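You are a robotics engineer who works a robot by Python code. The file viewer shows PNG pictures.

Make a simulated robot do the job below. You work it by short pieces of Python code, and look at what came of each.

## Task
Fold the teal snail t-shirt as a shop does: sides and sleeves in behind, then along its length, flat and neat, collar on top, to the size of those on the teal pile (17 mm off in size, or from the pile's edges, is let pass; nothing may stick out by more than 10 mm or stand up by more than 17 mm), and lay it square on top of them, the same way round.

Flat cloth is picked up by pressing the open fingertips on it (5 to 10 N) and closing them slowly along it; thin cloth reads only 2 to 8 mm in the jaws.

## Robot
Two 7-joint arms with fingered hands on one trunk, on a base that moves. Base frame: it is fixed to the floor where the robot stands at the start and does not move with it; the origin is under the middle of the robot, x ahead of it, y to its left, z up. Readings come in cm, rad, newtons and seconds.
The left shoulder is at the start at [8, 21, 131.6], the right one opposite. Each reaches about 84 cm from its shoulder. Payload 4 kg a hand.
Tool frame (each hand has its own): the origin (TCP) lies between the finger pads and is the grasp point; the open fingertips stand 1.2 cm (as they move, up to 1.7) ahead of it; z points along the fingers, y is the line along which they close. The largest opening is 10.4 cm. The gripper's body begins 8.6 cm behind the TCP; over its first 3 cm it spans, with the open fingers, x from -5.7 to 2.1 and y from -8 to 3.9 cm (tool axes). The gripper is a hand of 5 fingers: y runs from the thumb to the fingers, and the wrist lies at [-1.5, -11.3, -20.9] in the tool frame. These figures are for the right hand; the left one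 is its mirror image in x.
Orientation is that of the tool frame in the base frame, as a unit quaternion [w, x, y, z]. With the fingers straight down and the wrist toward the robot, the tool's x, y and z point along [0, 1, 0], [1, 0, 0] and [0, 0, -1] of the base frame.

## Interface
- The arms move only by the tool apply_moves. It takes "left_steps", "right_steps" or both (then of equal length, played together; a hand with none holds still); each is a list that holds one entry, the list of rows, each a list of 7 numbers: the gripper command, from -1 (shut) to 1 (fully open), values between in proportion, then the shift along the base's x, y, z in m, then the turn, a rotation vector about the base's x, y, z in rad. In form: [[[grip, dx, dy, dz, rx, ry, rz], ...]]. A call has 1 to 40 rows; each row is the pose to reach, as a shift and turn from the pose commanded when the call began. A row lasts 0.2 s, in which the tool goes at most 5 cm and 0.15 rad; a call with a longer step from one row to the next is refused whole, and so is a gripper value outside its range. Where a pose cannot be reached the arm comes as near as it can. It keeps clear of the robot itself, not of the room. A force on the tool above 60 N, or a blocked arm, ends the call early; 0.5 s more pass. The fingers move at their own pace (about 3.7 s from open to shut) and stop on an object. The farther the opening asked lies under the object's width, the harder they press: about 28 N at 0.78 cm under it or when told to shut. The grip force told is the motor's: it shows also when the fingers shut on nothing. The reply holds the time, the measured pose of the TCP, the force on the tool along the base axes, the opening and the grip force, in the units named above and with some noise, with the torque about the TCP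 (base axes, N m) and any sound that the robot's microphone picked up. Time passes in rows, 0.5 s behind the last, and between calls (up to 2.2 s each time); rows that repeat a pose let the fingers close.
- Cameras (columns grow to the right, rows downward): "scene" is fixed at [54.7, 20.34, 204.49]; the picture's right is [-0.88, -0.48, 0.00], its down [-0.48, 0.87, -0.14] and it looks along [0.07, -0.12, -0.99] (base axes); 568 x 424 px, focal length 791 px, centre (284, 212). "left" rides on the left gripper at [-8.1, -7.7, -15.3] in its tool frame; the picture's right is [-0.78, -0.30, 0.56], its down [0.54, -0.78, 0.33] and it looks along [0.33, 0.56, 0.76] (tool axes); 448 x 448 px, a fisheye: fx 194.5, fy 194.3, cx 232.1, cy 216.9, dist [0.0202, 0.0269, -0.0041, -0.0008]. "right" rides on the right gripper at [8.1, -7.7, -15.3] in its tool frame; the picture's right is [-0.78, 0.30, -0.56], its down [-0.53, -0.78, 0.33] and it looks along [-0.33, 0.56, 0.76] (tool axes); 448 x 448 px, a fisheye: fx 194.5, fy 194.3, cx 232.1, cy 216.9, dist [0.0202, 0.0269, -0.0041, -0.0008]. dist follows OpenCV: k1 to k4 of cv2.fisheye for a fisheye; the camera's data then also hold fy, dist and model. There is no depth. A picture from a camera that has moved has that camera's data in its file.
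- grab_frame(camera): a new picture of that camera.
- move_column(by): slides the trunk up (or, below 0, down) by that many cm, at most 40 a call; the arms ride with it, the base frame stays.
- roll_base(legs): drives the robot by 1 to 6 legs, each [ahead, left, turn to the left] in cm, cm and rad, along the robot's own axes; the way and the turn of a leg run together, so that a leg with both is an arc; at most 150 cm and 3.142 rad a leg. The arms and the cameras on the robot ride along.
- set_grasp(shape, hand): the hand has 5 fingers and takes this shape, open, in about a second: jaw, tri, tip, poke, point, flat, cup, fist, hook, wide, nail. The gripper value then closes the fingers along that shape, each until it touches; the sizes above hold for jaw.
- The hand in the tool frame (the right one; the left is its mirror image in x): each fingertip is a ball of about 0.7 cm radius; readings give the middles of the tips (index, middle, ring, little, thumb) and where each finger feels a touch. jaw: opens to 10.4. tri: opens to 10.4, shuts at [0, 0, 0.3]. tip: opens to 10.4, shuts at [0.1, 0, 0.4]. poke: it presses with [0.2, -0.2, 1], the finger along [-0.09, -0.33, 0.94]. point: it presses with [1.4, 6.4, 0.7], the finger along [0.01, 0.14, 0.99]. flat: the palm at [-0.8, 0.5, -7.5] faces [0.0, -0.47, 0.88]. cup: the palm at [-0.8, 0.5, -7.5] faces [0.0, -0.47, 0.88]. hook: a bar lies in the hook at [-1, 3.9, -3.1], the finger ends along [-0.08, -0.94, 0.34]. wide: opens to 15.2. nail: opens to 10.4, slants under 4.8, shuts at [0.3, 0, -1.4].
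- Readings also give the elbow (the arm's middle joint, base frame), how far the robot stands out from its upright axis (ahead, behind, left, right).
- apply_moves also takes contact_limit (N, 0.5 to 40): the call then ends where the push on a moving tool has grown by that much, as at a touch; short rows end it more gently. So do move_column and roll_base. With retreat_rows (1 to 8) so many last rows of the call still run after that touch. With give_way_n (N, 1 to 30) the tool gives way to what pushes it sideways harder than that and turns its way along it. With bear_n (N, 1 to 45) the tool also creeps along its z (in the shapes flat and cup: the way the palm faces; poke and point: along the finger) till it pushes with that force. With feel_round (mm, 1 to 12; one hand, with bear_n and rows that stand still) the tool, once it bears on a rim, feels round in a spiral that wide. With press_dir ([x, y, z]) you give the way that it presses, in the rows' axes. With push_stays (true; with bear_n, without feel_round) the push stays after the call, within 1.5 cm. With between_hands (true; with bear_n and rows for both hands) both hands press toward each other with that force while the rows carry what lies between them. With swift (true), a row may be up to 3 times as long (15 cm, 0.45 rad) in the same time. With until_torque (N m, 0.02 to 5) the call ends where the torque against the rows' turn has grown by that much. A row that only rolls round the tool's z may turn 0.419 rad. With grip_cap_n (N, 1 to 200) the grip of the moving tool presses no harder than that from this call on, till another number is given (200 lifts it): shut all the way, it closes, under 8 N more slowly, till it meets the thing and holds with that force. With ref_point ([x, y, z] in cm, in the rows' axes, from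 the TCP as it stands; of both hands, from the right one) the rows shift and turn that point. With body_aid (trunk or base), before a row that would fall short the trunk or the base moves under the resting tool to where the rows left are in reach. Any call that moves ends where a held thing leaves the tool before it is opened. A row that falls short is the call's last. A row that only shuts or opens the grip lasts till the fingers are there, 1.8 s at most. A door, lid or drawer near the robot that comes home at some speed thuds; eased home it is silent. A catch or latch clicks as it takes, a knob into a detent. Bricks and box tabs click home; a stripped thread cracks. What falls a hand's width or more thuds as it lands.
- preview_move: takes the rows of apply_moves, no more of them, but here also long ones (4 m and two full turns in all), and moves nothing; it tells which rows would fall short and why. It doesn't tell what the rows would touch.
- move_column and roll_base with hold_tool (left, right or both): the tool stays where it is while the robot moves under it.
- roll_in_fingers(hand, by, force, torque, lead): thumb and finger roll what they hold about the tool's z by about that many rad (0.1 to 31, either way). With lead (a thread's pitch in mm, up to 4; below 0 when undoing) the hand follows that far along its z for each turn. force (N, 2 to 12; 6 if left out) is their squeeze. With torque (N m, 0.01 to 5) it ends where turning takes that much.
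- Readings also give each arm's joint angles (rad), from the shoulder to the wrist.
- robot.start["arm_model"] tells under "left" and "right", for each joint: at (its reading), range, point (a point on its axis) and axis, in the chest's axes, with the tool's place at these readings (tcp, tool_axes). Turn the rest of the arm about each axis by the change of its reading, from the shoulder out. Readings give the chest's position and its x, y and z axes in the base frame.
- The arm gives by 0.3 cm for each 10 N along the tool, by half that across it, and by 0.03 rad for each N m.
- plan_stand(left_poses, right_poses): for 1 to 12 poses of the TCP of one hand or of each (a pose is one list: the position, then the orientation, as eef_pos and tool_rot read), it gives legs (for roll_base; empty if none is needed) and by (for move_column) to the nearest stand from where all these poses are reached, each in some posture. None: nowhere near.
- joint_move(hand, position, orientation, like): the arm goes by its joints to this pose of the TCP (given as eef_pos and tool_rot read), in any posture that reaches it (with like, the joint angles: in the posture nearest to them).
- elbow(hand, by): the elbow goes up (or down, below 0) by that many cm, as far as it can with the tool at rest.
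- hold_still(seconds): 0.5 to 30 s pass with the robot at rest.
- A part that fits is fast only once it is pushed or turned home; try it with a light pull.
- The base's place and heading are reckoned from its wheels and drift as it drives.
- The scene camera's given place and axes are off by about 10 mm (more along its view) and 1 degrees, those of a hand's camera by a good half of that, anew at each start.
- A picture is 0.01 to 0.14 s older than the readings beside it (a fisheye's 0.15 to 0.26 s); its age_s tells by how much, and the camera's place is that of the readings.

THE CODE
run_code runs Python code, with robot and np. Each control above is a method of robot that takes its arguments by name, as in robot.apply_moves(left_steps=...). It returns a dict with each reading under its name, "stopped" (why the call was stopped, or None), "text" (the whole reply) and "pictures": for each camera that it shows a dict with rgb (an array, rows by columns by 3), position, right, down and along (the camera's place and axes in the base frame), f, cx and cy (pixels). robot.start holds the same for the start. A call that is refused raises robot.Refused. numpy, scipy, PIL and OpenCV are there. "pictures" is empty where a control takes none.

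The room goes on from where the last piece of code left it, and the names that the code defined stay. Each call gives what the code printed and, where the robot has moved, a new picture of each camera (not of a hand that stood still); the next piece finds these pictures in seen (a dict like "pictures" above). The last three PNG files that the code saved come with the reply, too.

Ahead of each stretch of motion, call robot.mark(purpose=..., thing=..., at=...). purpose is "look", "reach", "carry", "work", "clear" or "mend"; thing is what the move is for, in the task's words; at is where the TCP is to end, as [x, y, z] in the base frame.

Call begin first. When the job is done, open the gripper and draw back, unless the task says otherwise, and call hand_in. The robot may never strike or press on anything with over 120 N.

Request:
begin()

```text
The code runs in /workdir/runs/start0.
time_s: 0.0
left_eef_pos: [38.64, 26.08, 108.29]
left_tool_rot: [0.0, 0.707, 0.707, -0.001]
left_wrist_force: [0.0, 0.0, 0.0]
left_ft_torque: [0.0, 0.0, 0.0]
left_opening: 10.38
left_finger_force: 0.0
left_shape: jaw
left_fingertips: [[-0.55, 5.75, 0.28], [1.16, 5.87, 0.38], [2.72, 6.07, 0.06], [4.3, 5.79, -1.91], [0.05, -5.86, 0.23]]
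left_joint angles: [1.403, 0.737, -1.267, 2.321, 0.674, -1.707, 0.424]
left_elbow: [9.4, 40.8, 108.9]
right_eef_pos: [47.71, -9.64, 109.34]
right_tool_rot: [-0.001, 0.707, 0.707, -0.001]
right_wrist_force: [0.0, 0.0, 0.0]
right_ft_torque: [0.0, 0.0, 0.0]
right_opening: 10.38
right_finger_force: 0.1
right_shape: jaw
right_fingertips: [[0.68, 5.76, 0.26], [-1.02, 5.91, 0.36], [-2.81, 5.91, 0.0], [-4.29, 5.77, -1.86], [-0.04, -5.87, 0.21]]
right_joint angles: [-1.031, 0.752, 0.881, 1.97, -0.62, -1.702, -0.229]
right_elbow: [16.7, -3.4, 108.8]
trunk travel left (down, up): [-69.1, 14.9]
robot x, y, heading: [-0.17, -0.14, -0.005]
stands out: [55.0, 27.0, 48.0, 30.0]
chest position: [0.24, 0.15, 131.56]
chest axes: [[1.0, 0.0, -0.0019], [0.0, 1.0, -0.0011], [0.0019, 0.0011, 1.0]]
at 0 s; pictures: scene, right, left
```

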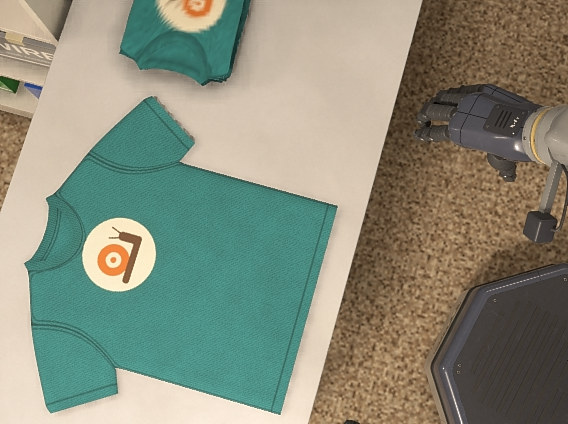

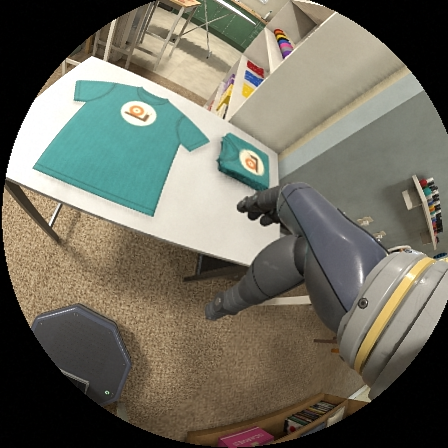

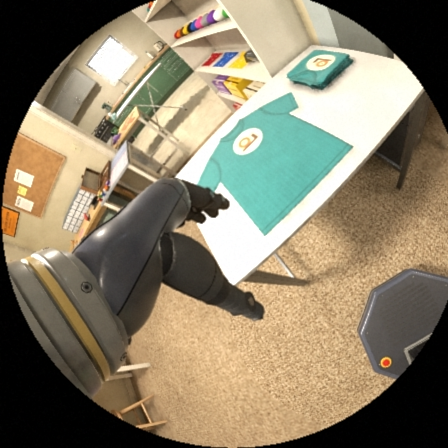

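```python
import numpy as np, cv2, json
from PIL import Image
S=robot.start
print(S.keys())
for k,p in S['pictures'].items():
    print(k,{a:(b if a!='rgb' else b.shape) for a,b in p.items()})
print(S['arm_model'])
def save(im,name,sc=2):
    Image.fromarray(im).resize((int(im.shape[1]*sc),int(im.shape[0]*sc)),Image.LANCZOS).save(name)
save(S['pictures']['scene']['rgb'],'s.png',2.5)
save(S['pictures']['left']['rgb'],'l.png',2.5)
save(S['pictures']['right']['rgb'],'r.png',2.5)
```

```text
dict_keys(['stopped', 'text', 'time_s', 'left_eef_pos', 'left_tool_rot', 'left_wrist_force', 'left_ft_torque', 'left_opening', 'left_finger_force', 'left_shape', 'left_fingertips', 'left_joint angles', 'left_elbow', 'right_eef_pos', 'right_tool_rot', 'right_wrist_force', 'right_ft_torque', 'right_opening', 'right_finger_force', 'right_shape', 'right_fingertips', 'right_joint angles', 'right_elbow', 'trunk travel left (down, up)', 'robot x, y, heading', 'stands out', 'chest position', 'chest axes', 'pictures', 'arm_model'])
scene {'position': array([ 54.7 ,  20.34, 204.49]), 'right': array([-0.8756, -0.483 ,  0.    ]), 'down': array([-0.4781,  0.8667, -0.1423]), 'along': array([ 0.0687, -0.1246, -0.9898]), 'f': 791.2, 'cx': 284.0, 'cy': 212.0, 'age_s': 0.08, 'rgb': (424, 568, 3)}
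right {'position': array([ 40.12,  -1.45, 124.62]), 'right': array([ 0.2964, -0.7761,  0.5568]), 'down': array([-0.778 , -0.5343, -0.3305]), 'along': array([ 0.5539, -0.3352, -0.7621]), 'f': 194.5, 'cx': 232.1, 'cy': 216.9, 'fy': 194.3, 'dist': array([ 0.0202,  0.0269, -0.0041, -0.0008]), 'model': 'fisheye', 'age_s': 0.185, 'rgb': (448, 448, 3)}
left {'position': array([ 31.02,  17.99, 123.63]), 'right': array([-0.2977, -0.7765, -0.5554]), 'down': array([-0.7764,  0.5355, -0.3325]), 'along': array([ 0.5555,  0.3321, -0.7622]), 'f': 194.5, 'cx': 232.1, 'cy': 216.9, 'fy': 194.3, 'dist': array([ 0.0202,  0.0269, -0.0041, -0.0008]), 'model': 'fisheye', 'age_s': 0.21, 'rgb': (448, 448, 3)}
{'left': {'at': [1.40359, 0.73653, -1.26711, 2.32076, 0.67457, -1.70623, 0.42377], 'range': [[-1.8675, 1.8675], [-1.15192, 2.16421], [-2.56563, 2.56563], [0.03491, 2.56563], [-2.86234, 2.86234], [-2.00713, 2.00713], [-3.00197, 3.00197]], 'point': [[7.74, 20.85, 7.05], [7.75, 20.85, 0.05], [8.77, 26.82, -6.61], [9.19, 40.63, -22.55], [13.82, 35.66, -15.48], [26.84, 27.32, -2.17], [31.06, 27.32, -7.74]], 'axis': [[-0.0019, -0.0011, 1.0], [0.9861, -0.1664, 0.0017], [-0.1132, -0.6632, 0.7398], [0.1785, -0.7461, -0.6415], [-0.638, 0.4086, -0.6527], [-0.3284, -0.9111, -0.2492], [-0.604, -0.0003, 0.797]], 'slides': [False, False, False, False, False, False, False], 'tcp': [38.24, 25.83, -23.06], 'tool_axes': [[0.0008, 1.0, 0.001], [1.0, -0.0008, 0.0027], [0.0027, 0.001, -1.0]]}, 'right': {'at': [-1.03219, 0.75241, 0.88157, 1.971, -0.61942, -1.701, -0.22934], 'range': [[-1.8675, 1.8675], [-1.15192, 2.16421], [-2.56563, 2.56563], [0.03491, 2.56563], [-2.86234, 2.86234], [-2.00713, 2.00713], [-3.00197, 3.00197]], 'point': [[7.74, -21.15, 7.0], [7.75, -21.15, 0.0], [10.92, -15.86, -6.56], [16.51, -3.53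, -22.73], [21.8, -6.79, -15.15], [35.91, -11.42, -1.16], [40.13, -11.41, -6.74]], 'axis': [[0.0019, 0.0011, -1.0], [0.8584, -0.513, 0.001], [0.352, 0.5874, -0.7287], [0.2579, -0.8093, -0.5278], [0.6916, -0.2269, 0.6857], [-0.1818, -0.9735, -0.1388], [0.6033, 0.001, -0.7975]], 'slides': [False, False, False, False, False, False, False], 'tcp': [47.3, -9.89, -22.06], 'tool_axes': [[0.0005, 1.0, 0.0017], [1.0, -0.0005, 0.0019], [0.0019, 0.0017, -1.0]]}}
at 0 s; pictures: s.png, l.png, r.png
```

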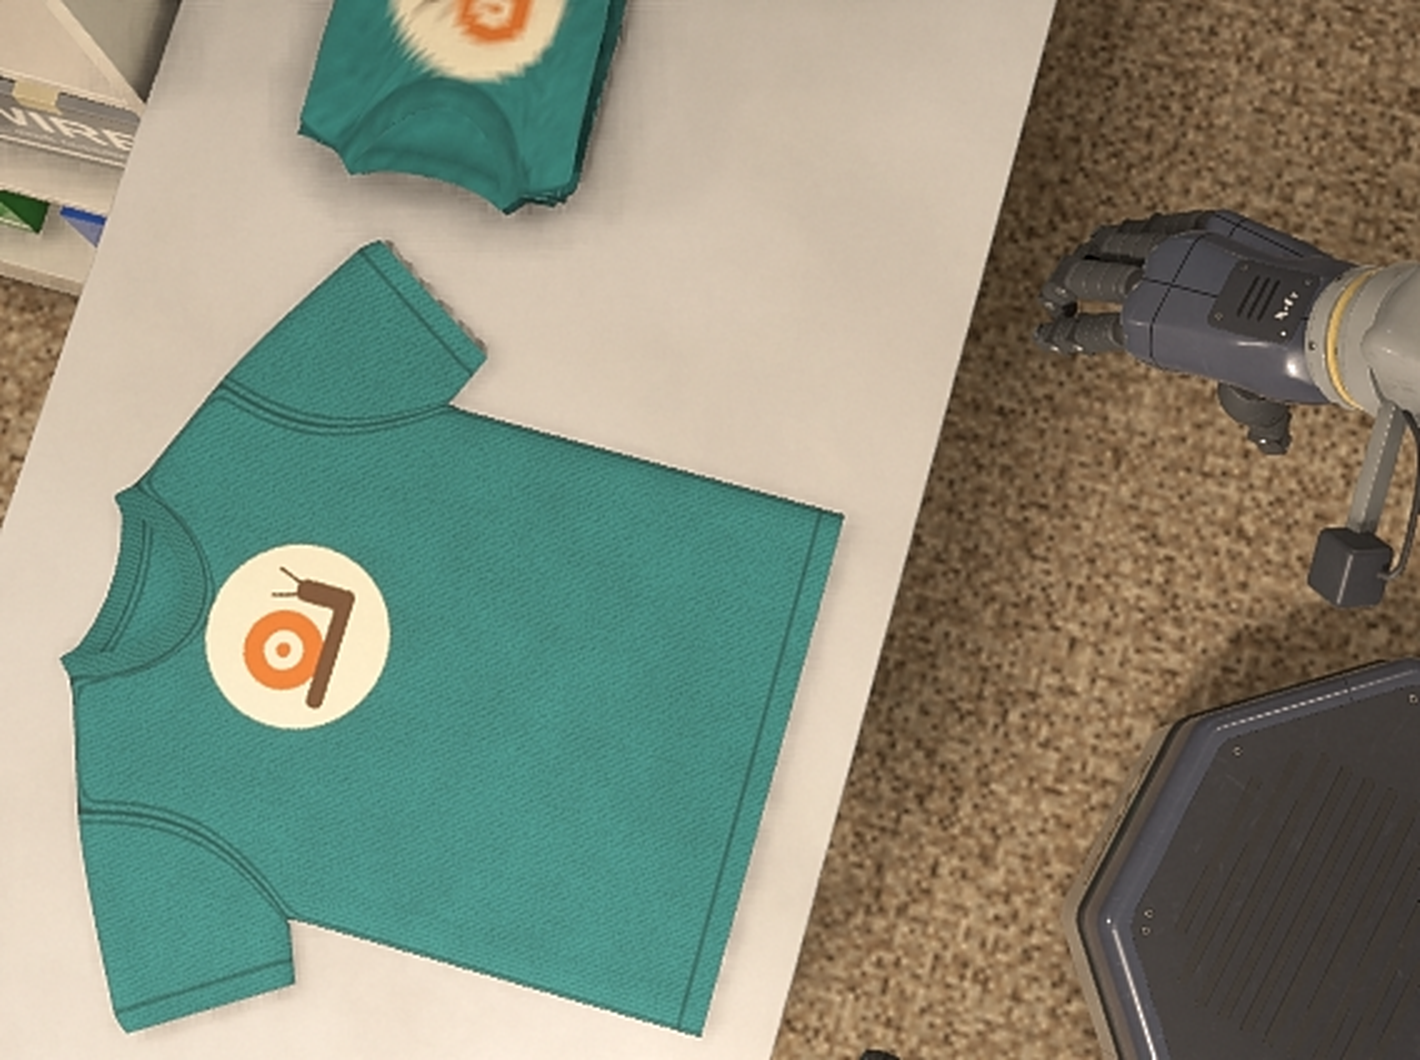

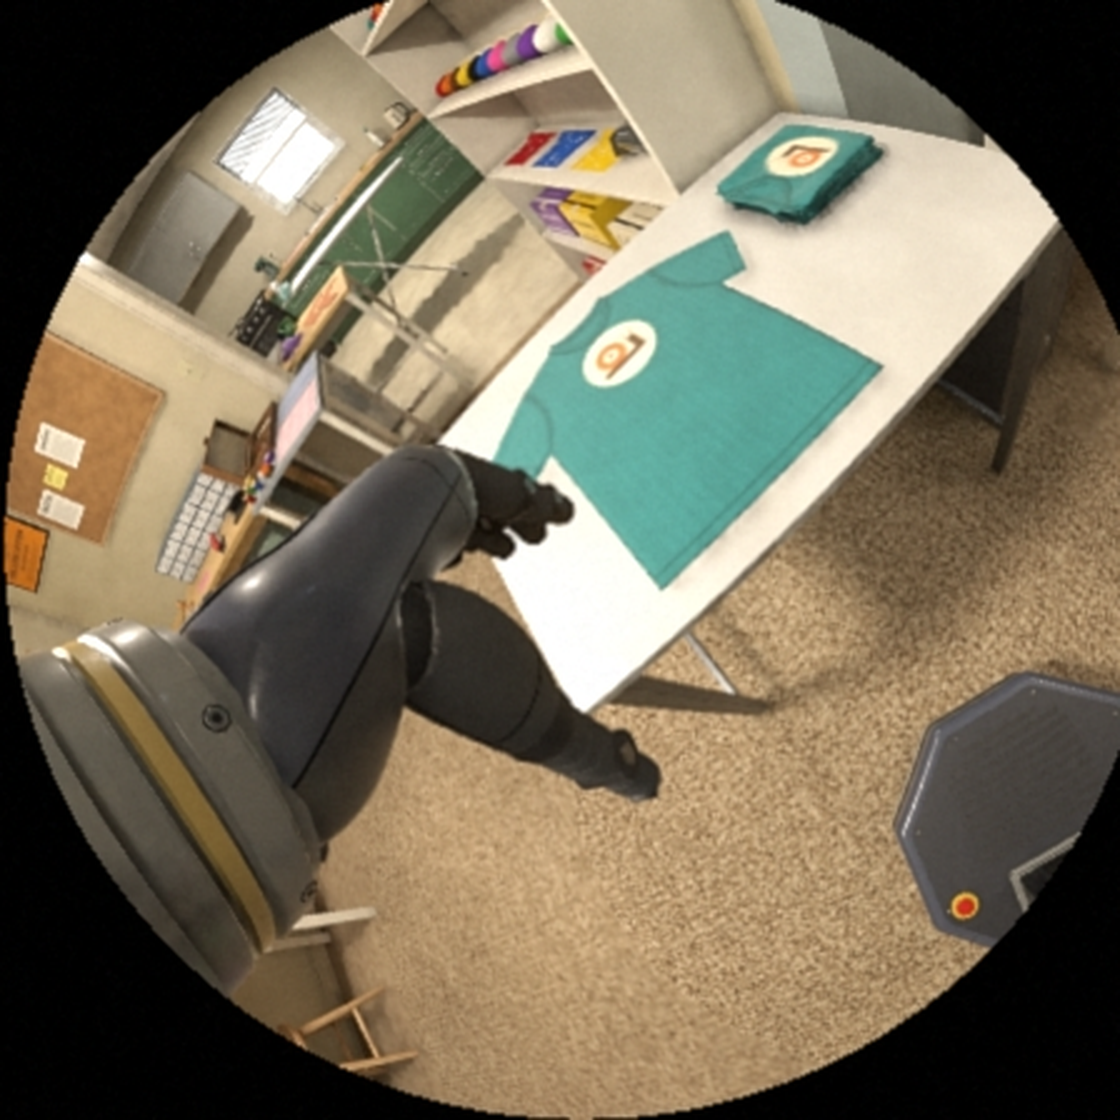

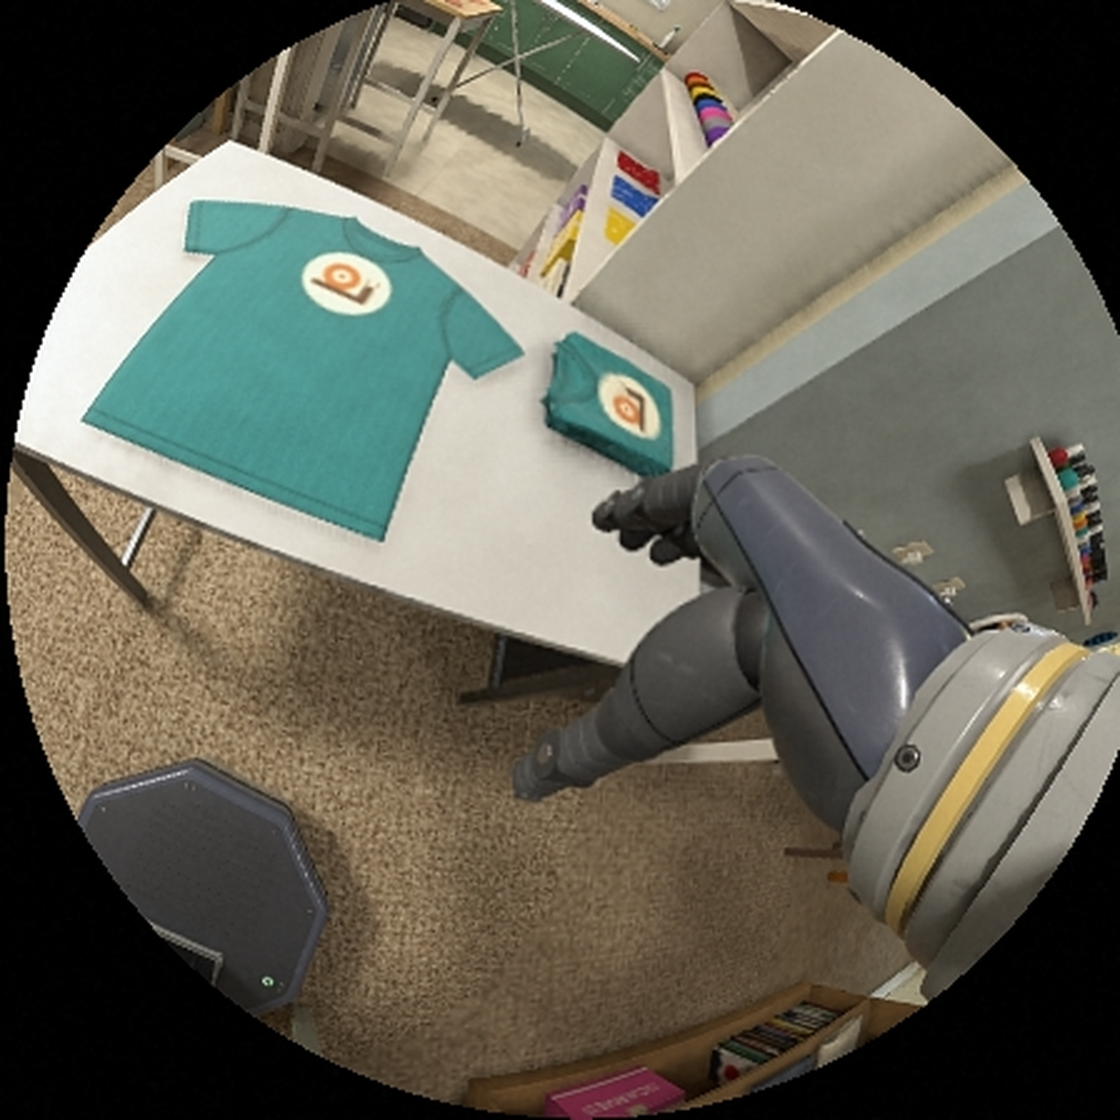

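```python
def ray(p,u,v):
    if p.get('model')=='fisheye':
        K=np.array([[p['f'],0,p['cx']],[0,p['fy'],p['cy']],[0,0,1]])
        x=(u-p['cx'])/p['f']; y=(v-p['cy'])/p['fy']
        td=np.hypot(x,y); th=td; k=p['dist']
        for _ in range(20):
            f=th*(1+k[0]*th**2+k[1]*th**4+k[2]*th**6+k[3]*th**8)-td
            df=1+3*k[0]*th**2+5*k[1]*th**4+7*k[2]*th**6+9*k[3]*th**8
            th-=f/df
        s=np.sin(th)/max(td,1e-9)
        d=np.array([x*s,y*s,np.cos(th)])
    else:
        d=np.array([(u-p['cx'])/p['f'],(v-p['cy'])/p['f'],1.])
    w=d[0]*p['right']+d[1]*p['down']+d[2]*p['along']
    return w/np.linalg.norm(w)
def proj(p,X):
    X=np.asarray(X,float); D=X-p['position']
    x=D@p['right'];y=D@p['down'];z=D@p['along']
    if p.get('model')=='fisheye':
        r=np.hypot(x,y); th=np.arctan2(r,z);k=p['dist']
        td=th*(1+k[0]*th**2+k[1]*th**4+k[2]*th**6+k[3]*th**8)
        s=td/np.maximum(r,1e-9)
        return np.stack([p['cx']+p['f']*x*s,p['cy']+p['fy']*y*s],-1)
    return np.stack([p['cx']+p['f']*x/z,p['cy']+p['f']*y/z],-1)
def onz(p,u,v,z):
    d=ray(p,u,v); return p['position']+d*(z-p['position'][2])/d[2]
def tri(obs):
    A=np.zeros((3,3));b=np.zeros(3)
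    for p,u,v in obs:
        d=ray(p,u,v);M=np.eye(3)-np.outer(d,d);A+=M;b+=M@p['position']
    X=np.linalg.solve(A,b)
    return X,[np.round(proj(p,X)-[u,v],1) for p,u,v in obs]
P0=S['pictures']
def c(u,v,s=2.5): return ((u+.5)/s-.5,(v+.5)/s-.5)
pts={'hemR':[(844,515),(882,368),(384,541)],
'hemL':[(701,1036),(663,588),(82,419)],
'pitR':[(450,405),(725,285),(452,360)],
'pitL':[(290,917),(551,456),(215,254)],
'slvRtop':[(383,240),(728,231),(524,353)],
'slvRbot':[(487,354),(747,270),(476,379)],
'logo':[(298,636),(619,353),(347,283)],
'neckR':[(116,496),(598,298),(418,247)],
'neckL':[(61,658),(551,347),(355,217)],
}
for k,v in pts.items():
    obs=[(P0[n],*c(*q)) for n,q in zip(['scene','left','right'],v)]
    X,r=tri(obs);X2,r2=tri(obs[1:]);print(k,np.round(X,1),r,np.round(X2,1))
```

```text
hemR [57.  -0.5 83.9] [array([-1.1, -6.3]), array([ 0.9, -1. ]), array([-5.6,  0. ])] [59.  -1.5 80.7]
hemL [50.5 30.5 81.8] [array([ -4.4, -15.6]), array([-1.2,  4.4]), array([-5.6, -0. ])] [51.6 29.9 81.1]
pitR [81.6  4.7 82.6] [array([ 2.6, -7.2]), array([-0.9,  0.6]), array([-2.8, -0.8])] [82.9  4.  81.6]
pitL [75.3 36.5 81.7] [array([ -0.5, -13. ]), array([-1. ,  2.6]), array([-3.5, -1. ])] [76.2 35.9 81.2]
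slvRtop [90.4 -2.  83. ] [array([ 2.2, -4.3]), array([-0.2,  0.6]), array([-1.4, -1.1])] [91.3 -2.5 82.4]
slvRbot [81.1  1.  82.9] [array([ 1.9, -5.8]), array([-0.2,  0.3]), array([-2.7, -1. ])] [82.8  0.3 81.5]
logo [83.  21.5 82.1] [array([  1.9, -10.4]), array([-0.7,  2. ]), array([-2.8, -1.6])] [83.8 20.9 81.7]
neckR [97.2 19.5 82.1] [array([ 3.5, -9.3]), array([-1.1,  2.2]), array([-1.3, -1.5])] [96.3 18.5 82.9]
neckL [95.3 29.8 81.6] [array([  2.1, -10.7]), array([-0.9,  2. ]), array([-2.1, -1.4])] [95.6 29.  81.7]
at 0 s; pictures: none, as the robot has not moved
```

```python
from scipy.optimize import least_squares
from scipy.spatial.transform import Rotation as Rot
def adj(p,d):
    q=dict(p);R=Rot.from_rotvec(d[3:6]).as_matrix()
    q['position']=p['position']+d[:3]
    for k in('right','down','along'):q[k]=R@p[k]
    return q
names=['scene','left','right']
keys=list(pts)
def res(x):
    cams=[adj(P0[n],x[6*i:6*i+6]) for i,n in enumerate(names)]
    z=x[18];r=[]
    for j,k in enumerate(keys):
        X=np.array([*x[19+2*j:21+2*j],z])
        for cam,q in zip(cams,pts[k]): r+=list((proj(cam,X)-c(*q))/0.6)
    for i,(sp,sr) in enumerate([(0.8,0.014),(0.4,0.008),(0.4,0.008)]):
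        r+=list(x[6*i:6*i+3]/sp)+list(x[6*i+3:6*i+6]/sr)
    return np.array(r)
x0=np.r_[np.zeros(18),82,np.concatenate([onz(P0['scene'],*c(*pts[k][0]),82)[:2] for k in keys])]
sol=least_squares(res,x0);x=sol.x
print(np.round(x[:18].reshape(3,6),3),x[18],sol.cost)
print({k:np.round(x[19+2*j:21+2*j],1) for j,k in enumerate(keys)})
print(np.round(res(x)[:54].reshape(-1,6)*.6,1))
C0={n:adj(P0[n],x[6*i:6*i+6]) for i,n in enumerate(names)}
def top(p,z,xr=(35,115),yr=(-55,65),sc=10,grid=True):
    xs=np.arange(xr[1],xr[0],-1/sc);ys=np.arange(yr[1],yr[0],-1/sc)
    X,Y=np.meshgrid(xs,ys,indexing='ij')
    uv=proj(p,np.stack([X,Y,np.full_like(X,z)],-1)).astype(np.float32)
    im=cv2.remap(p['rgb'],uv[...,0],uv[...,1],cv2.INTER_CUBIC)
    if grid:
        ov=im.copy()
        for gx in range(int(np.ceil(xr[0]/5)*5),int(xr[1]),5):
            r=int((xr[1]-gx)*sc);cv2.line(ov,(0,r),(im.shape[1],r),(255,255,0),1);cv2.putText(im,str(gx),(2,r-2),0,.45,(255,0,0),1);cv2.putText(ov,str(gx),(2,r-2),0,.45,(255,0,0),1)
        for gy in range(int(np.ceil(yr[0]/5)*5),int(yr[1]),5):
            r=int((yr[1]-gy)*sc);cv2.line(ov,(r,0),(r,im.shape[0]),(255,255,0),1);cv2.putText(im,str(gy),(r+2,12),0,.45,(255,0,0),1);cv2.putText(ov,str(gy),(r+2,12),0,.45,(255,0,0),1)
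        im=cv2.addWeighted(im,.75,ov,.25,0)
    return im
for n in names: save(top(C0[n],x[18]),n+'_top.png',1)
```

```text
[[ 0.624 -0.212 -0.289 -0.009 -0.023  0.001]
 [ 0.004  0.23   0.035  0.001  0.006  0.007]
 [-0.16  -0.177  0.037 -0.001 -0.004 -0.005]] 79.09631242283399 9.524658144230944
{'hemR': array([59.9, -1.8]), 'hemL': array([52.2, 31. ]), 'pitR': array([85.7,  4. ]), 'pitL': array([78.1, 37.2]), 'slvRtop': array([95.2, -3.3]), 'slvRbot': array([85.3, -0. ]), 'logo': array([86.6, 21.8]), 'neckR': array([101.6,  19.7]), 'neckL': array([99.2, 30.3])}
[[ 0.2  0.2 -0.  -0.4 -0.  -0.1]
 [-0.2 -0.3 -0.2  0.4 -0.1  0.2]
 [ 0.4 -0.2 -0.8 -0.3 -0.3 -0.1]
 [-0.2  0.3  0.4 -0.3  0.   0.3]
 [-0.4  0.1  0.7  0.4  0.2  0.5]
 [-0.1 -0.   0.1 -0.2 -0.2  0.1]
 [ 0.1 -0.   0.1  0.2  0.1 -0.4]
 [ 0.1 -0.1 -0.3  0.7  0.5 -0.2]
 [ 0.1  0.1  0.  -0.3  0.1 -0.3]]
at 0 s; pictures: scene_top.png, left_top.png, right_top.png
```

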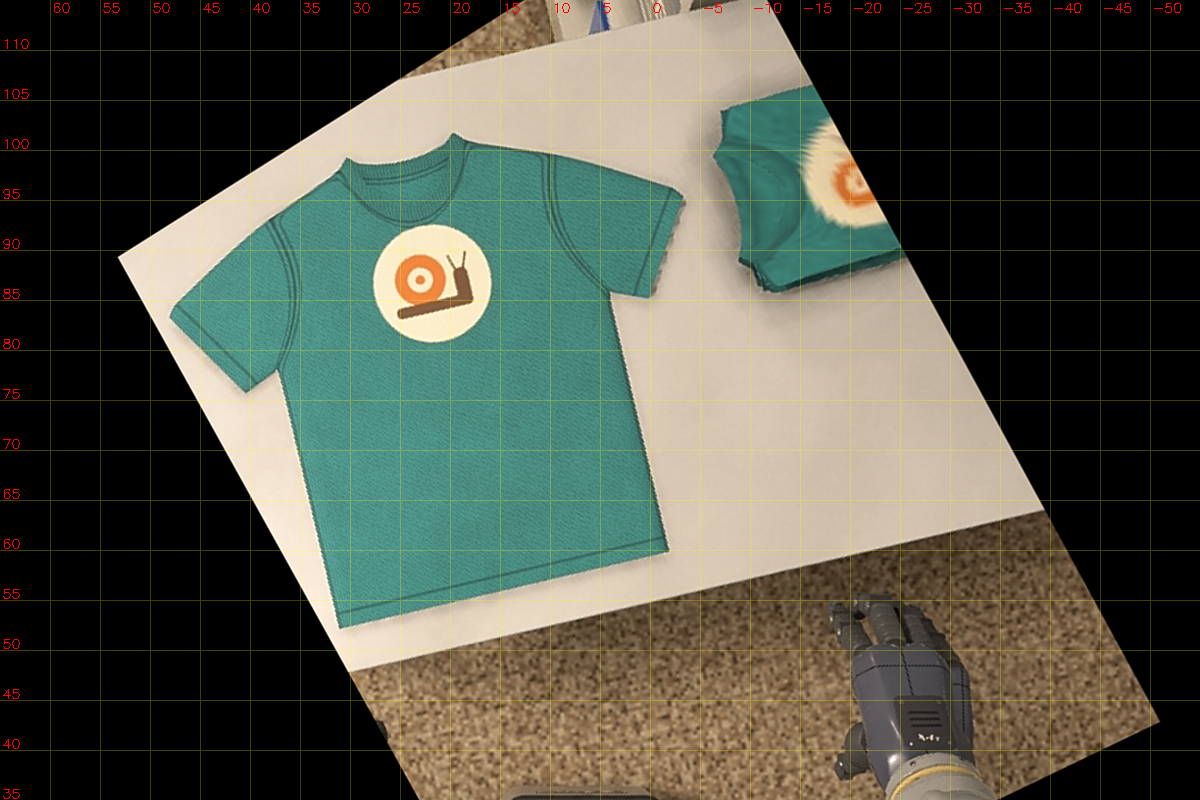

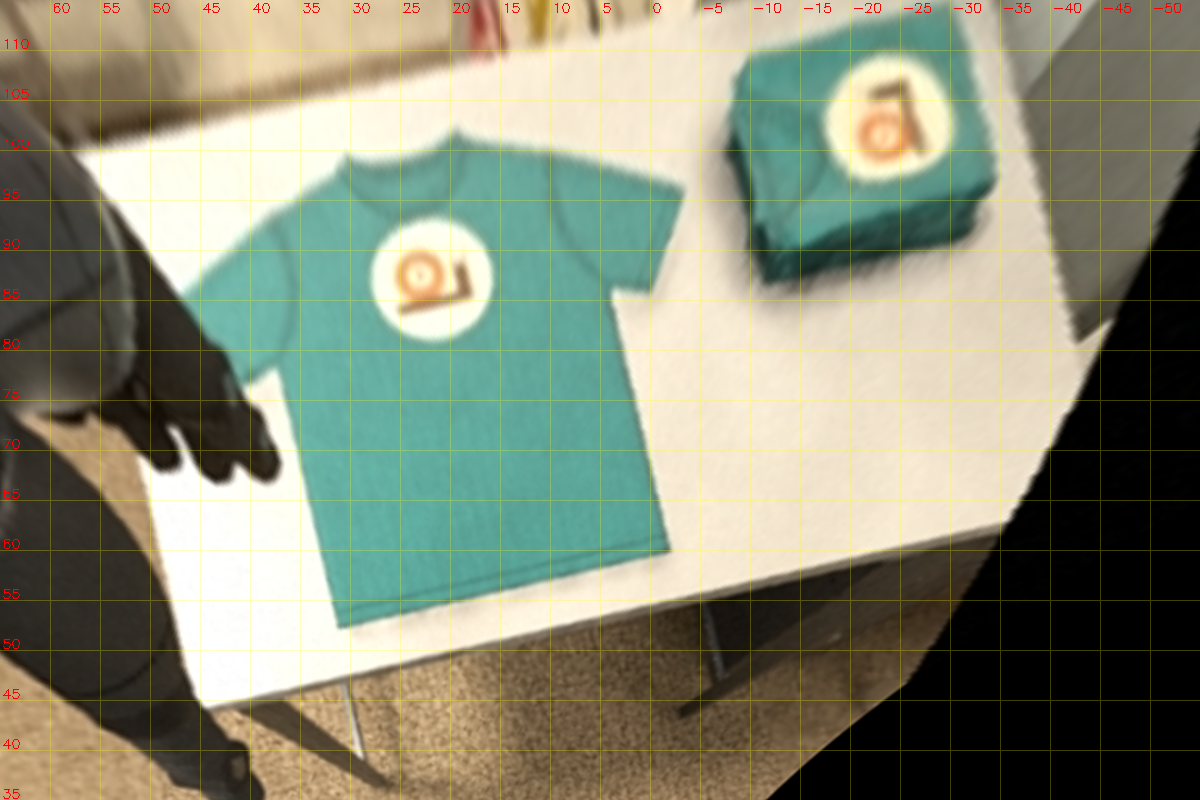

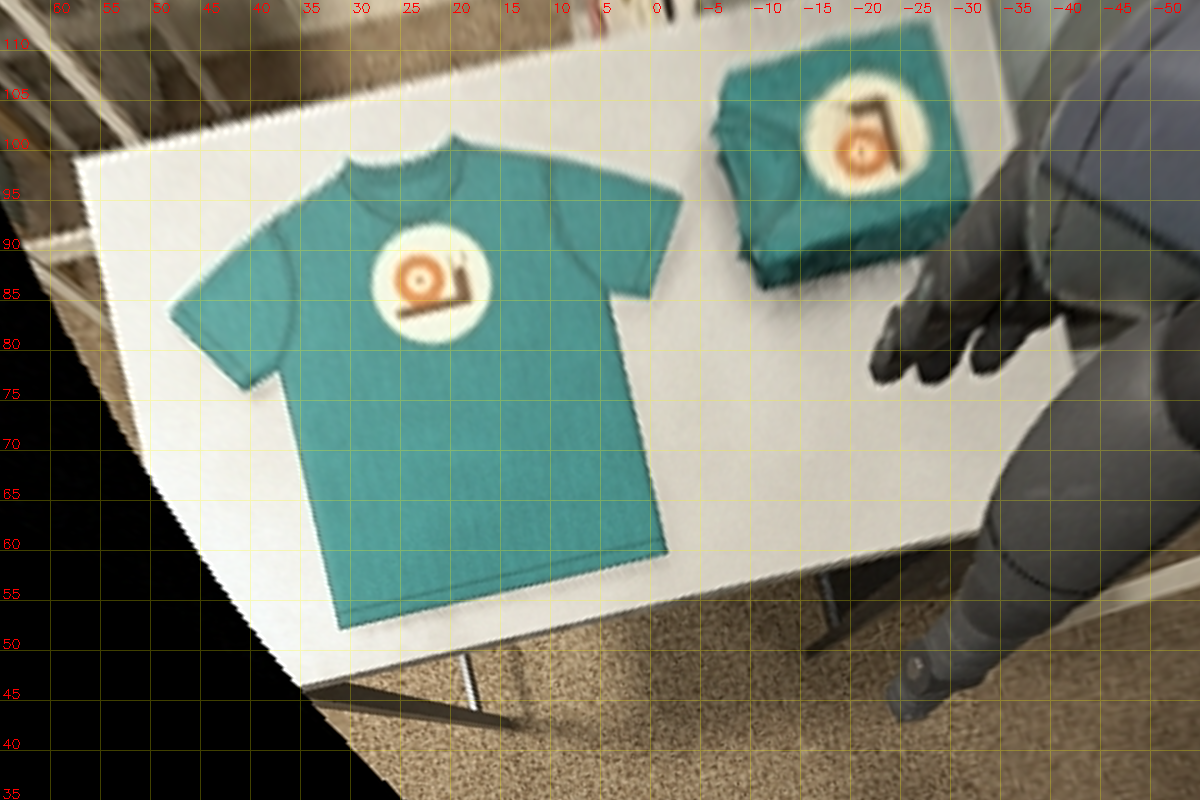

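```python
def grab(cam,n=6):
    acc=None
    for i in range(n):
        g=robot.grab_frame(camera=cam); p=g['pictures'][cam]
        acc=p['rgb'].astype(float) if acc is None else acc+p['rgb']
    q=dict(p);q['rgb']=np.clip(acc/n+.5,0,255).astype(np.uint8);return q
A0={n:grab(n) for n in names}
def crop(p,box,sc,name,gamma=1.0):
    x0,y0,x1,y1=box
    im=p['rgb'][y0:y1,x0:x1]
    im=(255*(im/255.)**gamma).astype(np.uint8)
    im=cv2.resize(im,None,fx=sc,fy=sc,interpolation=cv2.INTER_CUBIC)
    for gx in range((x0//10+1)*10,x1,10):
        cv2.putText(im,str(gx),(int((gx-x0+.5)*sc)-10,12),0,.4,(255,0,0),1);cv2.line(im,(int((gx-x0+.5)*sc),14),(int((gx-x0+.5)*sc),22),(255,0,0),1)
    for gy in range((y0//10+1)*10,y1,10):
        cv2.putText(im,str(gy),(0,int((gy-y0+.5)*sc)+4),0,.4,(255,0,0),1);cv2.line(im,(26,int((gy-y0+.5)*sc)),(34,int((gy-y0+.5)*sc)),(255,0,0),1)
    Image.fromarray(im).save(name)
crop(A0['scene'],(105,0,265,100),8,'a.png',.7)
crop(A0['left'],(275,35,365,100),12,'b.png',.7)
crop(A0['right'],(205,120,295,200),12,'c.png',.7)
```

```text
at 0 s; pictures: a.png, b.png, c.png
```

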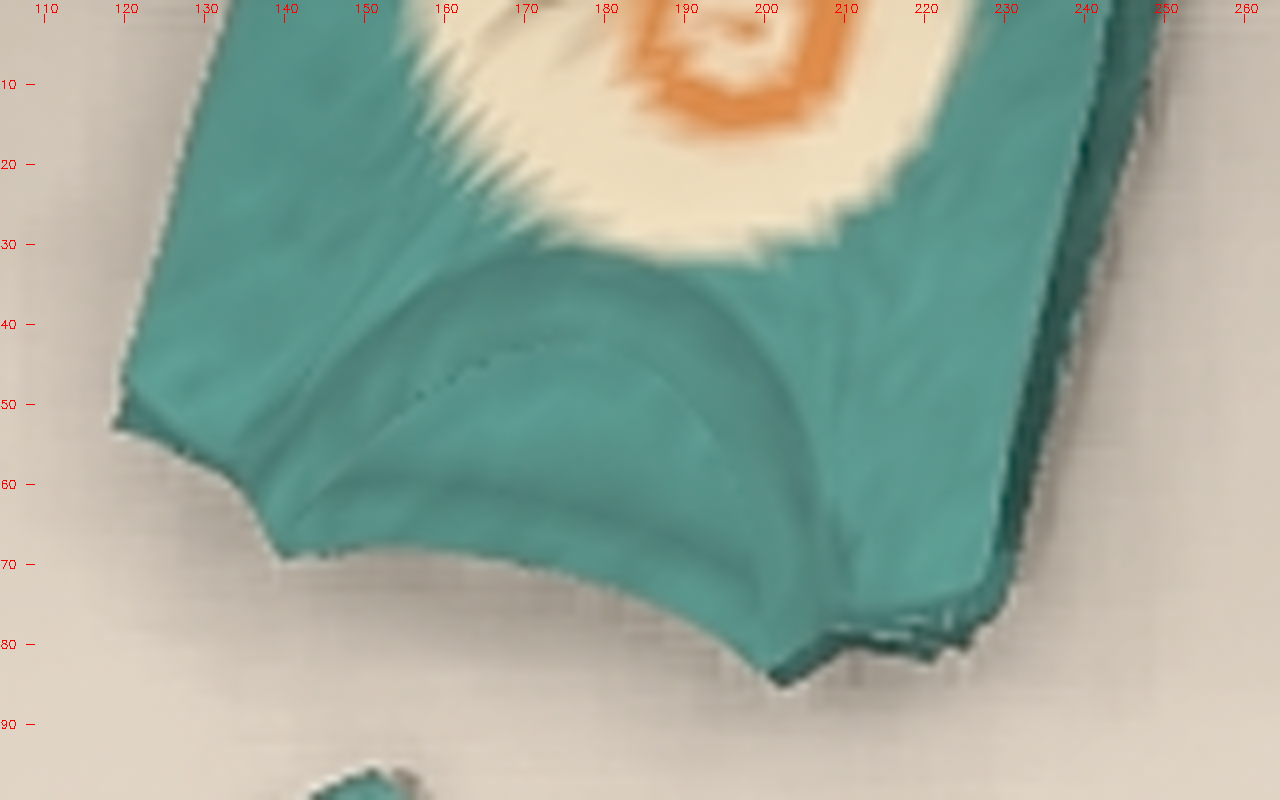

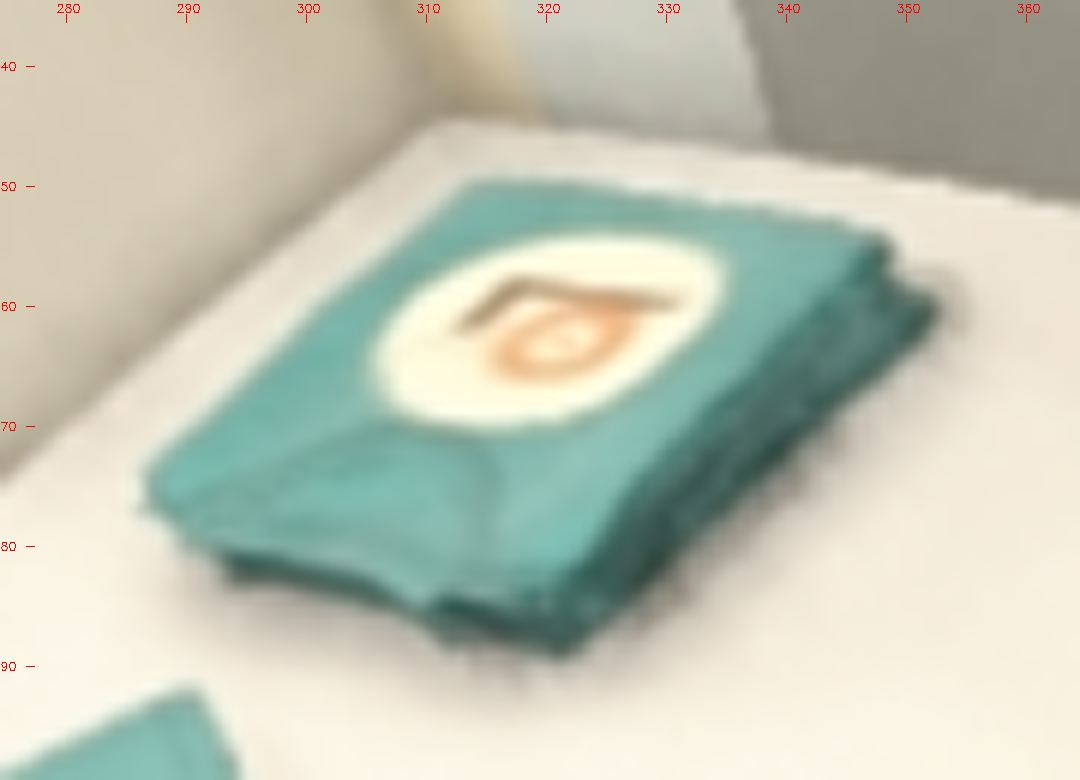

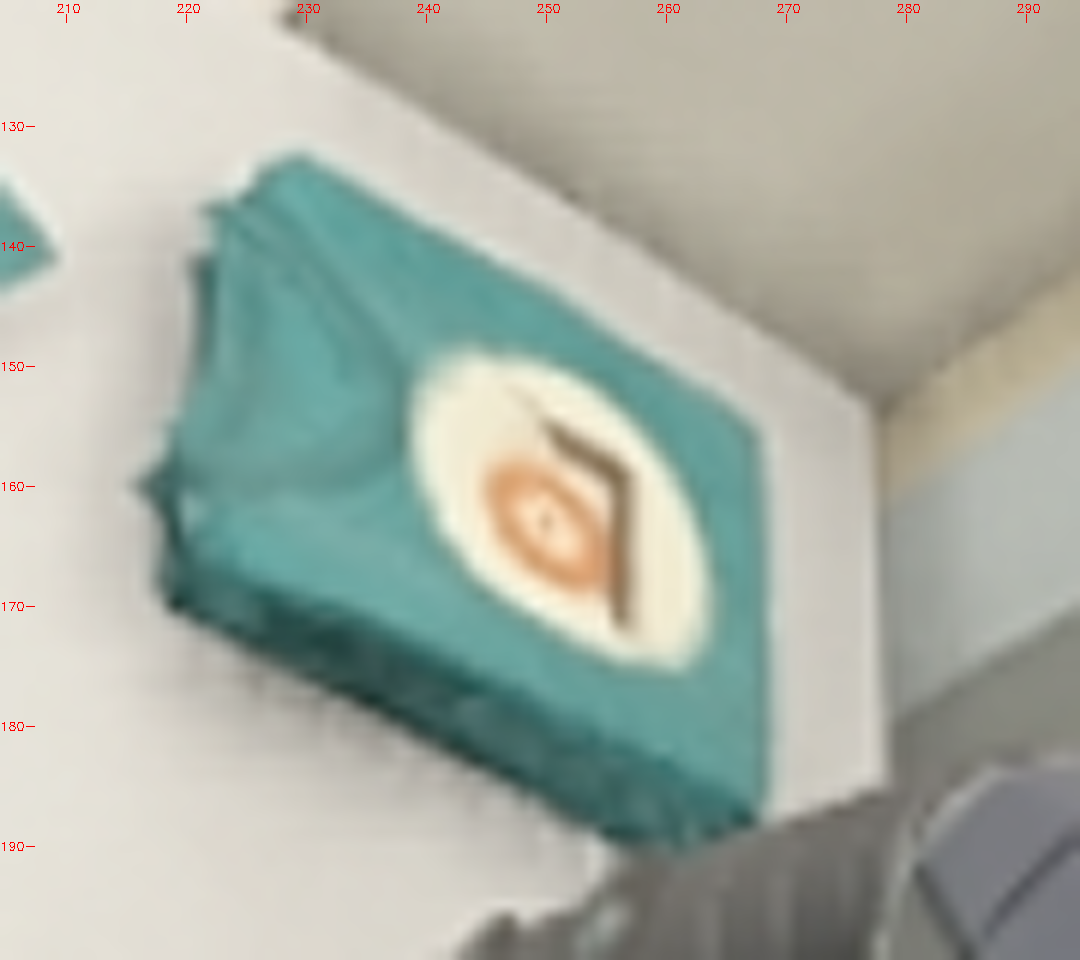

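```python
ZT=x[18]
hR=np.r_[x[19:21]];hL=np.r_[x[21:23]]
vv=(hL-hR)/np.linalg.norm(hL-hR);uu=np.array([vv[1],-vv[0]]);O=(hL+hR)/2
print('yaw',np.degrees(np.arctan2(uu[1],uu[0])),O)
def T(X): X=np.asarray(X);return np.round(np.r_[(X[:2]-O)@uu,(X[:2]-O)@vv,X[2:]],1)
for j,k in enumerate(keys): print(k,T(x[19+2*j:21+2*j]))
sc,l,r=C0['scene'],C0['left'],C0['right']
for nm,obs in {
 'snail':[(sc,197,2.5),(l,321.7,63),(r,250,163)],
 'neck near':[(sc,202,84),(l,309.5,85),(r,218.7,158)],
 'neck far':[(sc,140,69),(l,286.5,77),(r,221,137)],
 'far shoulder':[(sc,119.5,50),(r,229,132)],
 'near sh top':[(sc,227.5,72),(l,321.5,82),(r,220,165)],
 'far fold':[(l,313.5,49.5),(r,268,155.5)],
 'near fold':[(l,348,53.8),(r,268.5,187)],
 'table far right':[(l,311.5,44.2),(r,277.8,154)],
 }.items():
    X,e=tri(obs);print(nm,T(X),e)
for nm,cam,q in [('tab FR',r,(277.8,154)),('tab FL',r,c(231,141)),('tab NL',l,c(585,711)),('tab NR',l,c(1058,226)),('front',sc,c(1056,0)),('front',sc,c(775,1058)),('far',sc,c(180,0)),('far',sc,c(0,525)),('shelf edge',r,(228,121)),('pile bot near collar',r,(218.5,170)),('pile bot near fold',l,(352.5,60.5))]:
    print(nm,T(onz(cam,*q,ZT)))
print('robot',T([0,0]))
# virtual pinhole views
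def virt(p,yaw,pitch,fov=90,n=800):
    a=np.array([np.cos(pitch)*np.cos(yaw),np.cos(pitch)*np.sin(yaw),np.sin(pitch)]);rt=np.array([np.sin(yaw),-np.cos(yaw),0]);dn=np.cross(a,rt)
    f=n/2/np.tan(np.radians(fov/2));g=(np.arange(n)-n/2)/f
    U,V=np.meshgrid(g,g);D=a+U[...,None]*rt+V[...,None]*dn
    uv=proj(p,p['position']+D*100).astype(np.float32)
    return cv2.remap(p['rgb'],uv[...,0],uv[...,1],cv2.INTER_CUBIC)
for n in names: C0[n]['rgb']=A0[n]['rgb']
save(virt(C0['right'],-1.0,-.6,115,1000),'a.png',1);save(virt(C0['left'],1.1,-.6,115,1000),'b.png',1)
```

```text
yaw 13.133203983840486 [56.03347768 14.58756097]
hemR [  0.  -16.9]
hemL [-0.  16.9]
pitR [ 26.5 -17. ]
pitL [26.6 17. ]
slvRtop [ 34.1 -26.4]
slvRbot [ 25.2 -20.9]
logo [31.4  0.1]
neckR [45.6 -5.4]
neckL [45.6  5.5]
snail [ 30.7 -42.5  82.6] [array([0.8, 0.1]), array([-0.4,  0.6]), array([ 0.7, -0. ])]
neck near [ 26.2 -29.9  81.9] [array([ 0.6, -1.2]), array([0.9, 0.6]), array([-0.2, -1.4])]
neck far [ 36.1 -29.   83.3] [array([0.9, 0.3]), array([1.9, 2. ]), array([ 1.6, -2.8])]
far shoulder [ 40.7 -31.6  82.3] [array([ 0.3, -0.7]), array([-0.3, -0.1])]
near sh top [ 22.5 -31.7  82.8] [array([-0.4,  4.3]), array([-0.6,  0.9]), array([3.2, 0.7])]
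far fold [ 41.3 -51.3  82.6] [array([0.6, 0.4]), array([ 0.3, -0.7])]
near fold [ 23.2 -50.3  83.8] [array([0.3, 0.2]), array([ 0.1, -0.3])]
table far right [ 51.8 -61.   79.2] [array([0.4, 0.2]), array([ 0.2, -0.4])]
tab FR [ 51.5 -60.9  79.1]
tab FL [51.5 31.6 79.1]
tab NL [-4.6 31.6 79.1]
tab NR [ -5.3 -49.3  79.1]
front [ -4.4 -54.4  79.1]
front [-4.8 16.9 79.1]
far [ 52.3 -38.7  79.1]
far [52.2 -1.5 79.1]
shelf edge [ 52.  -31.7  79.1]
pile bot near collar [ 23.4 -32.1  79.1]
pile bot near fold [ 24.2 -53.3  79.1]
robot [-57.9  -1.5]
at 0 s; pictures: a.png, b.png
```

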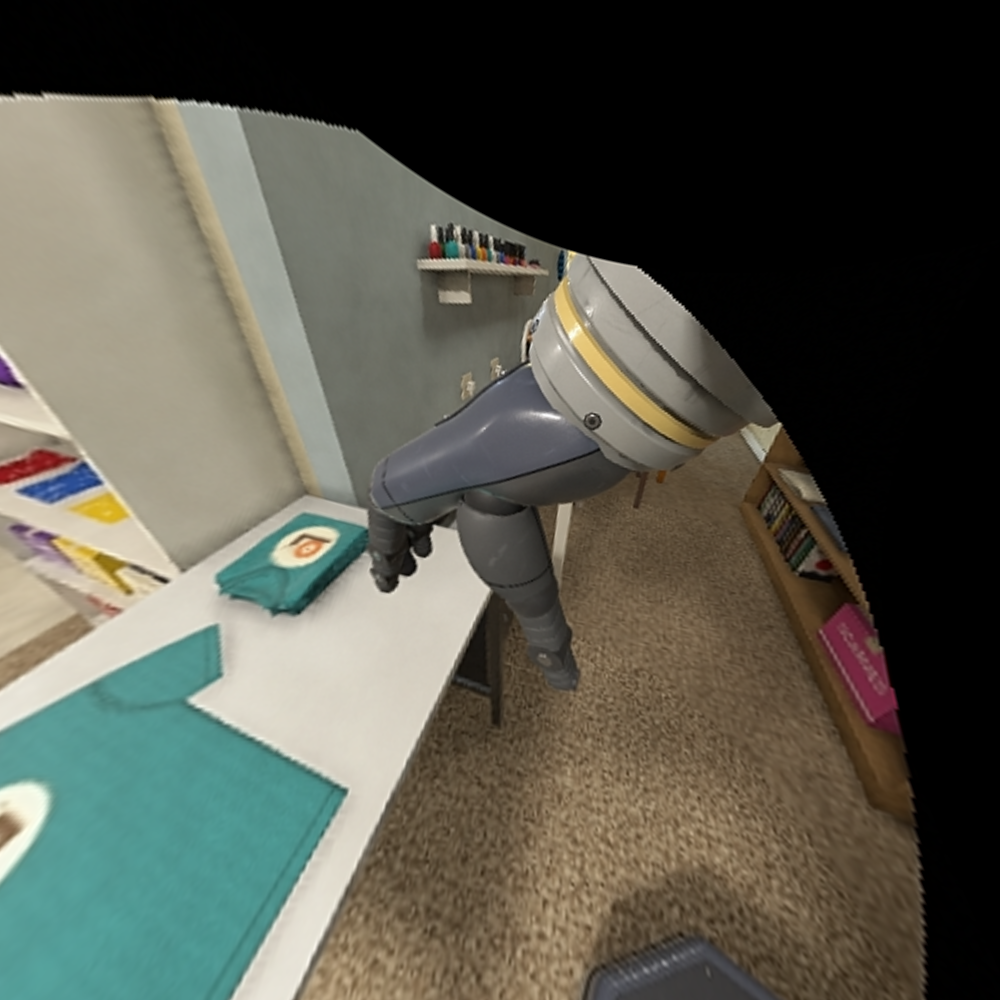

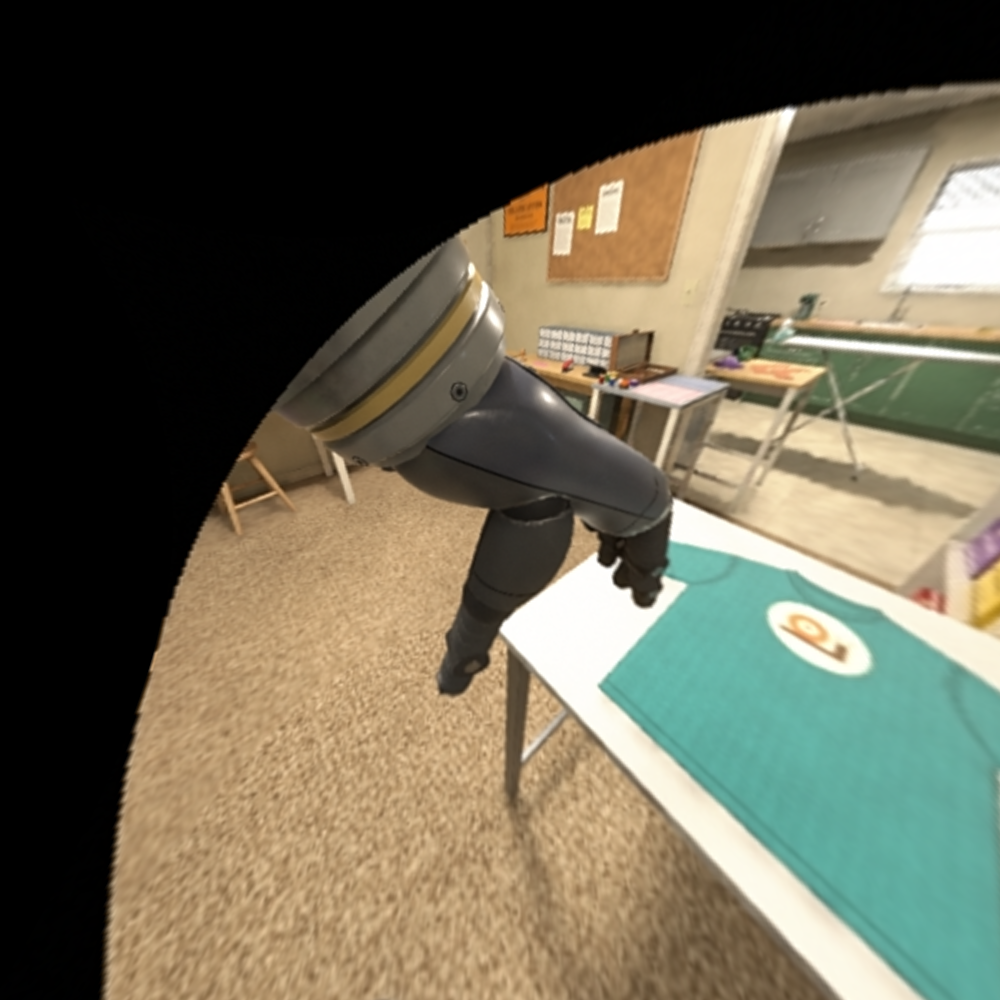

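```python
for nm,obs in {
 'NL leg foot':[(l,*c(768,707)),(r,*c(150,606))],
 'bar at leg':[(l,*c(733,692)),(r,*c(126,565))],
 'NR leg foot':[(l,*c(998,470)),(r,*c(460,698))],
 }.items():
    X,e=tri(obs);print(nm,T(X),e, T(onz(obs[0][0],obs[0][1],obs[0][2],0)),T(onz(obs[1][0],obs[1][1],obs[1][2],0)))
for z in (20,25,30,35):
    print(z,np.round(onz(l,*c(1010,875),z),1),np.round(onz(r,*c(218,958),z),1),np.round(onz(sc,*c(1080,920),z),1),np.round(onz(sc,*c(1190,718),z),1))
YAW=np.arctan2(uu[1],uu[0])
def Rz(a): return Rot.from_rotvec([0,0,a]).as_matrix()
def q2R(q): return Rot.from_quat([q[1],q[2],q[3],q[0]]).as_matrix()
def R2q(R): q=Rot.from_matrix(R).as_quat();return [q[3],q[0],q[1],q[2]]
RD=np.array([[0,1,0],[1,0,0],[0,0,-1.]])
def tool(yaw=0,tilt=0,roll=0):
    # yaw: heading of tool y (deg); tilt>0: fingers point forward (thumb under); roll>0: about heading
    return Rz(np.radians(yaw))@Rot.from_rotvec([np.radians(roll),0,0]).as_matrix()@Rot.from_rotvec([0,-np.radians(tilt),0]).as_matrix()@RD
last=S
def emu(stand,dz,Lp,Rp):
    # preview table-frame poses as if the robot stood at stand=(u,v,heading deg), trunk shifted by dz
    bx,by,bh=last['robot x, y, heading'];out={}
    for h,ps in(('left',Lp),('right',Rp)):
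        rows=[]
        for p,R in ps:
            M=Rz(bh-np.radians(stand[2]))
            pw=M@(np.array(p,float)-[stand[0],stand[1],dz])+[bx,by,0];Rw=M@R
            rows.append([0.,*((pw-last[h+'_eef_pos'])/100),*Rot.from_matrix(Rw@q2R(last[h+'_tool_rot']).T).as_rotvec()])
        out[h+'_steps']=[[list(map(float,r_)) for r_ in rows]]
    return robot.preview_move(**out)['text']
def both(seq,uL,uR): return [((uL+du,v,z),tool(-90,t)) for du,v,z,t in seq],[((uR+du,v,z),tool(-90,t)) for du,v,z,t in seq]
seq=[(0,-9.4,90,0),(0,-9.4,80.5,0),(-3,-15,100,20),(-7,-22,118,40),(-7,0,100,40),(-7,20,81,35),(-7,22,90,35),(-7,-13,90,0),(-7,-13,80.5,0)]
for dz in(-10,-15): print(dz,emu((18,60,-90),dz,*both(seq,40.5,2)))
```

```text
NL leg foot [ -1.9  29.6 -11.3] [array([0.2, 0.1]), array([-0. , -0.2])] [-3.6 27.9  0. ] [-3.4 26.1  0. ]
bar at leg [ 0.7 29.1 17.9] [array([0.8, 0.5]), array([ 0.1, -1. ])] [ 5.4 32.6  0. ] [ 3.5 35.8  0. ]
NR leg foot [ -3.6 -53.6   5.7] [array([-0.8, -0.5]), array([-0.1,  0.9])] [ -3.2 -56.8   0. ] [ -2.2 -55.6   0. ]
20 [-8.7  8.2 20. ] [-9.  -8.8 20. ] [25.4 10.4 20. ] [ 25.  -10.9  20. ]
25 [-6.8  8.7 25. ] [-6.7 -8.5 25. ] [26.2 10.7 25. ] [ 25.8 -10.   25. ]
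30 [-4.8  9.1 30. ] [-4.3 -8.1 30. ] [27.1 10.9 30. ] [26.6 -9.2 30. ]
35 [-2.9  9.6 35. ] [-2.  -7.8 35. ] [27.9 11.2 35. ] [27.4 -8.3 35. ]
-10 every row is in reach
left fingertips at the last pose, as now bent (base frame): [[78.6, 14.2, 90.3], [78.7, 15.9, 90.2], [78.8, 17.6, 90.6], [78.5, 19.1, 92.5], [66.9, 14.9, 90.4]]
right fingertips at the last pose, as now bent (base frame): [[78.4, -23.0, 90.3], [78.5, -24.7, 90.2], [78.5, -26.4, 90.6], [78.3, -27.9, 92.5], [66.7, -23.6, 90.3]]
-15 every row is in reach
left fingertips at the last pose, as now bent (base frame): [[78.6, 14.2, 95.3], [78.7, 15.9, 95.2], [78.8, 17.6, 95.6], [78.5, 19.1, 97.5], [66.9, 14.9, 95.4]]
right fingertips at the last pose, as now bent (base frame): [[78.4, -23.0, 95.3], [78.5, -24.7, 95.2], [78.5, -26.4, 95.6], [78.3, -27.9, 97.5], [66.7, -23.6, 95.3]]
at 0 s; pictures: scene
```

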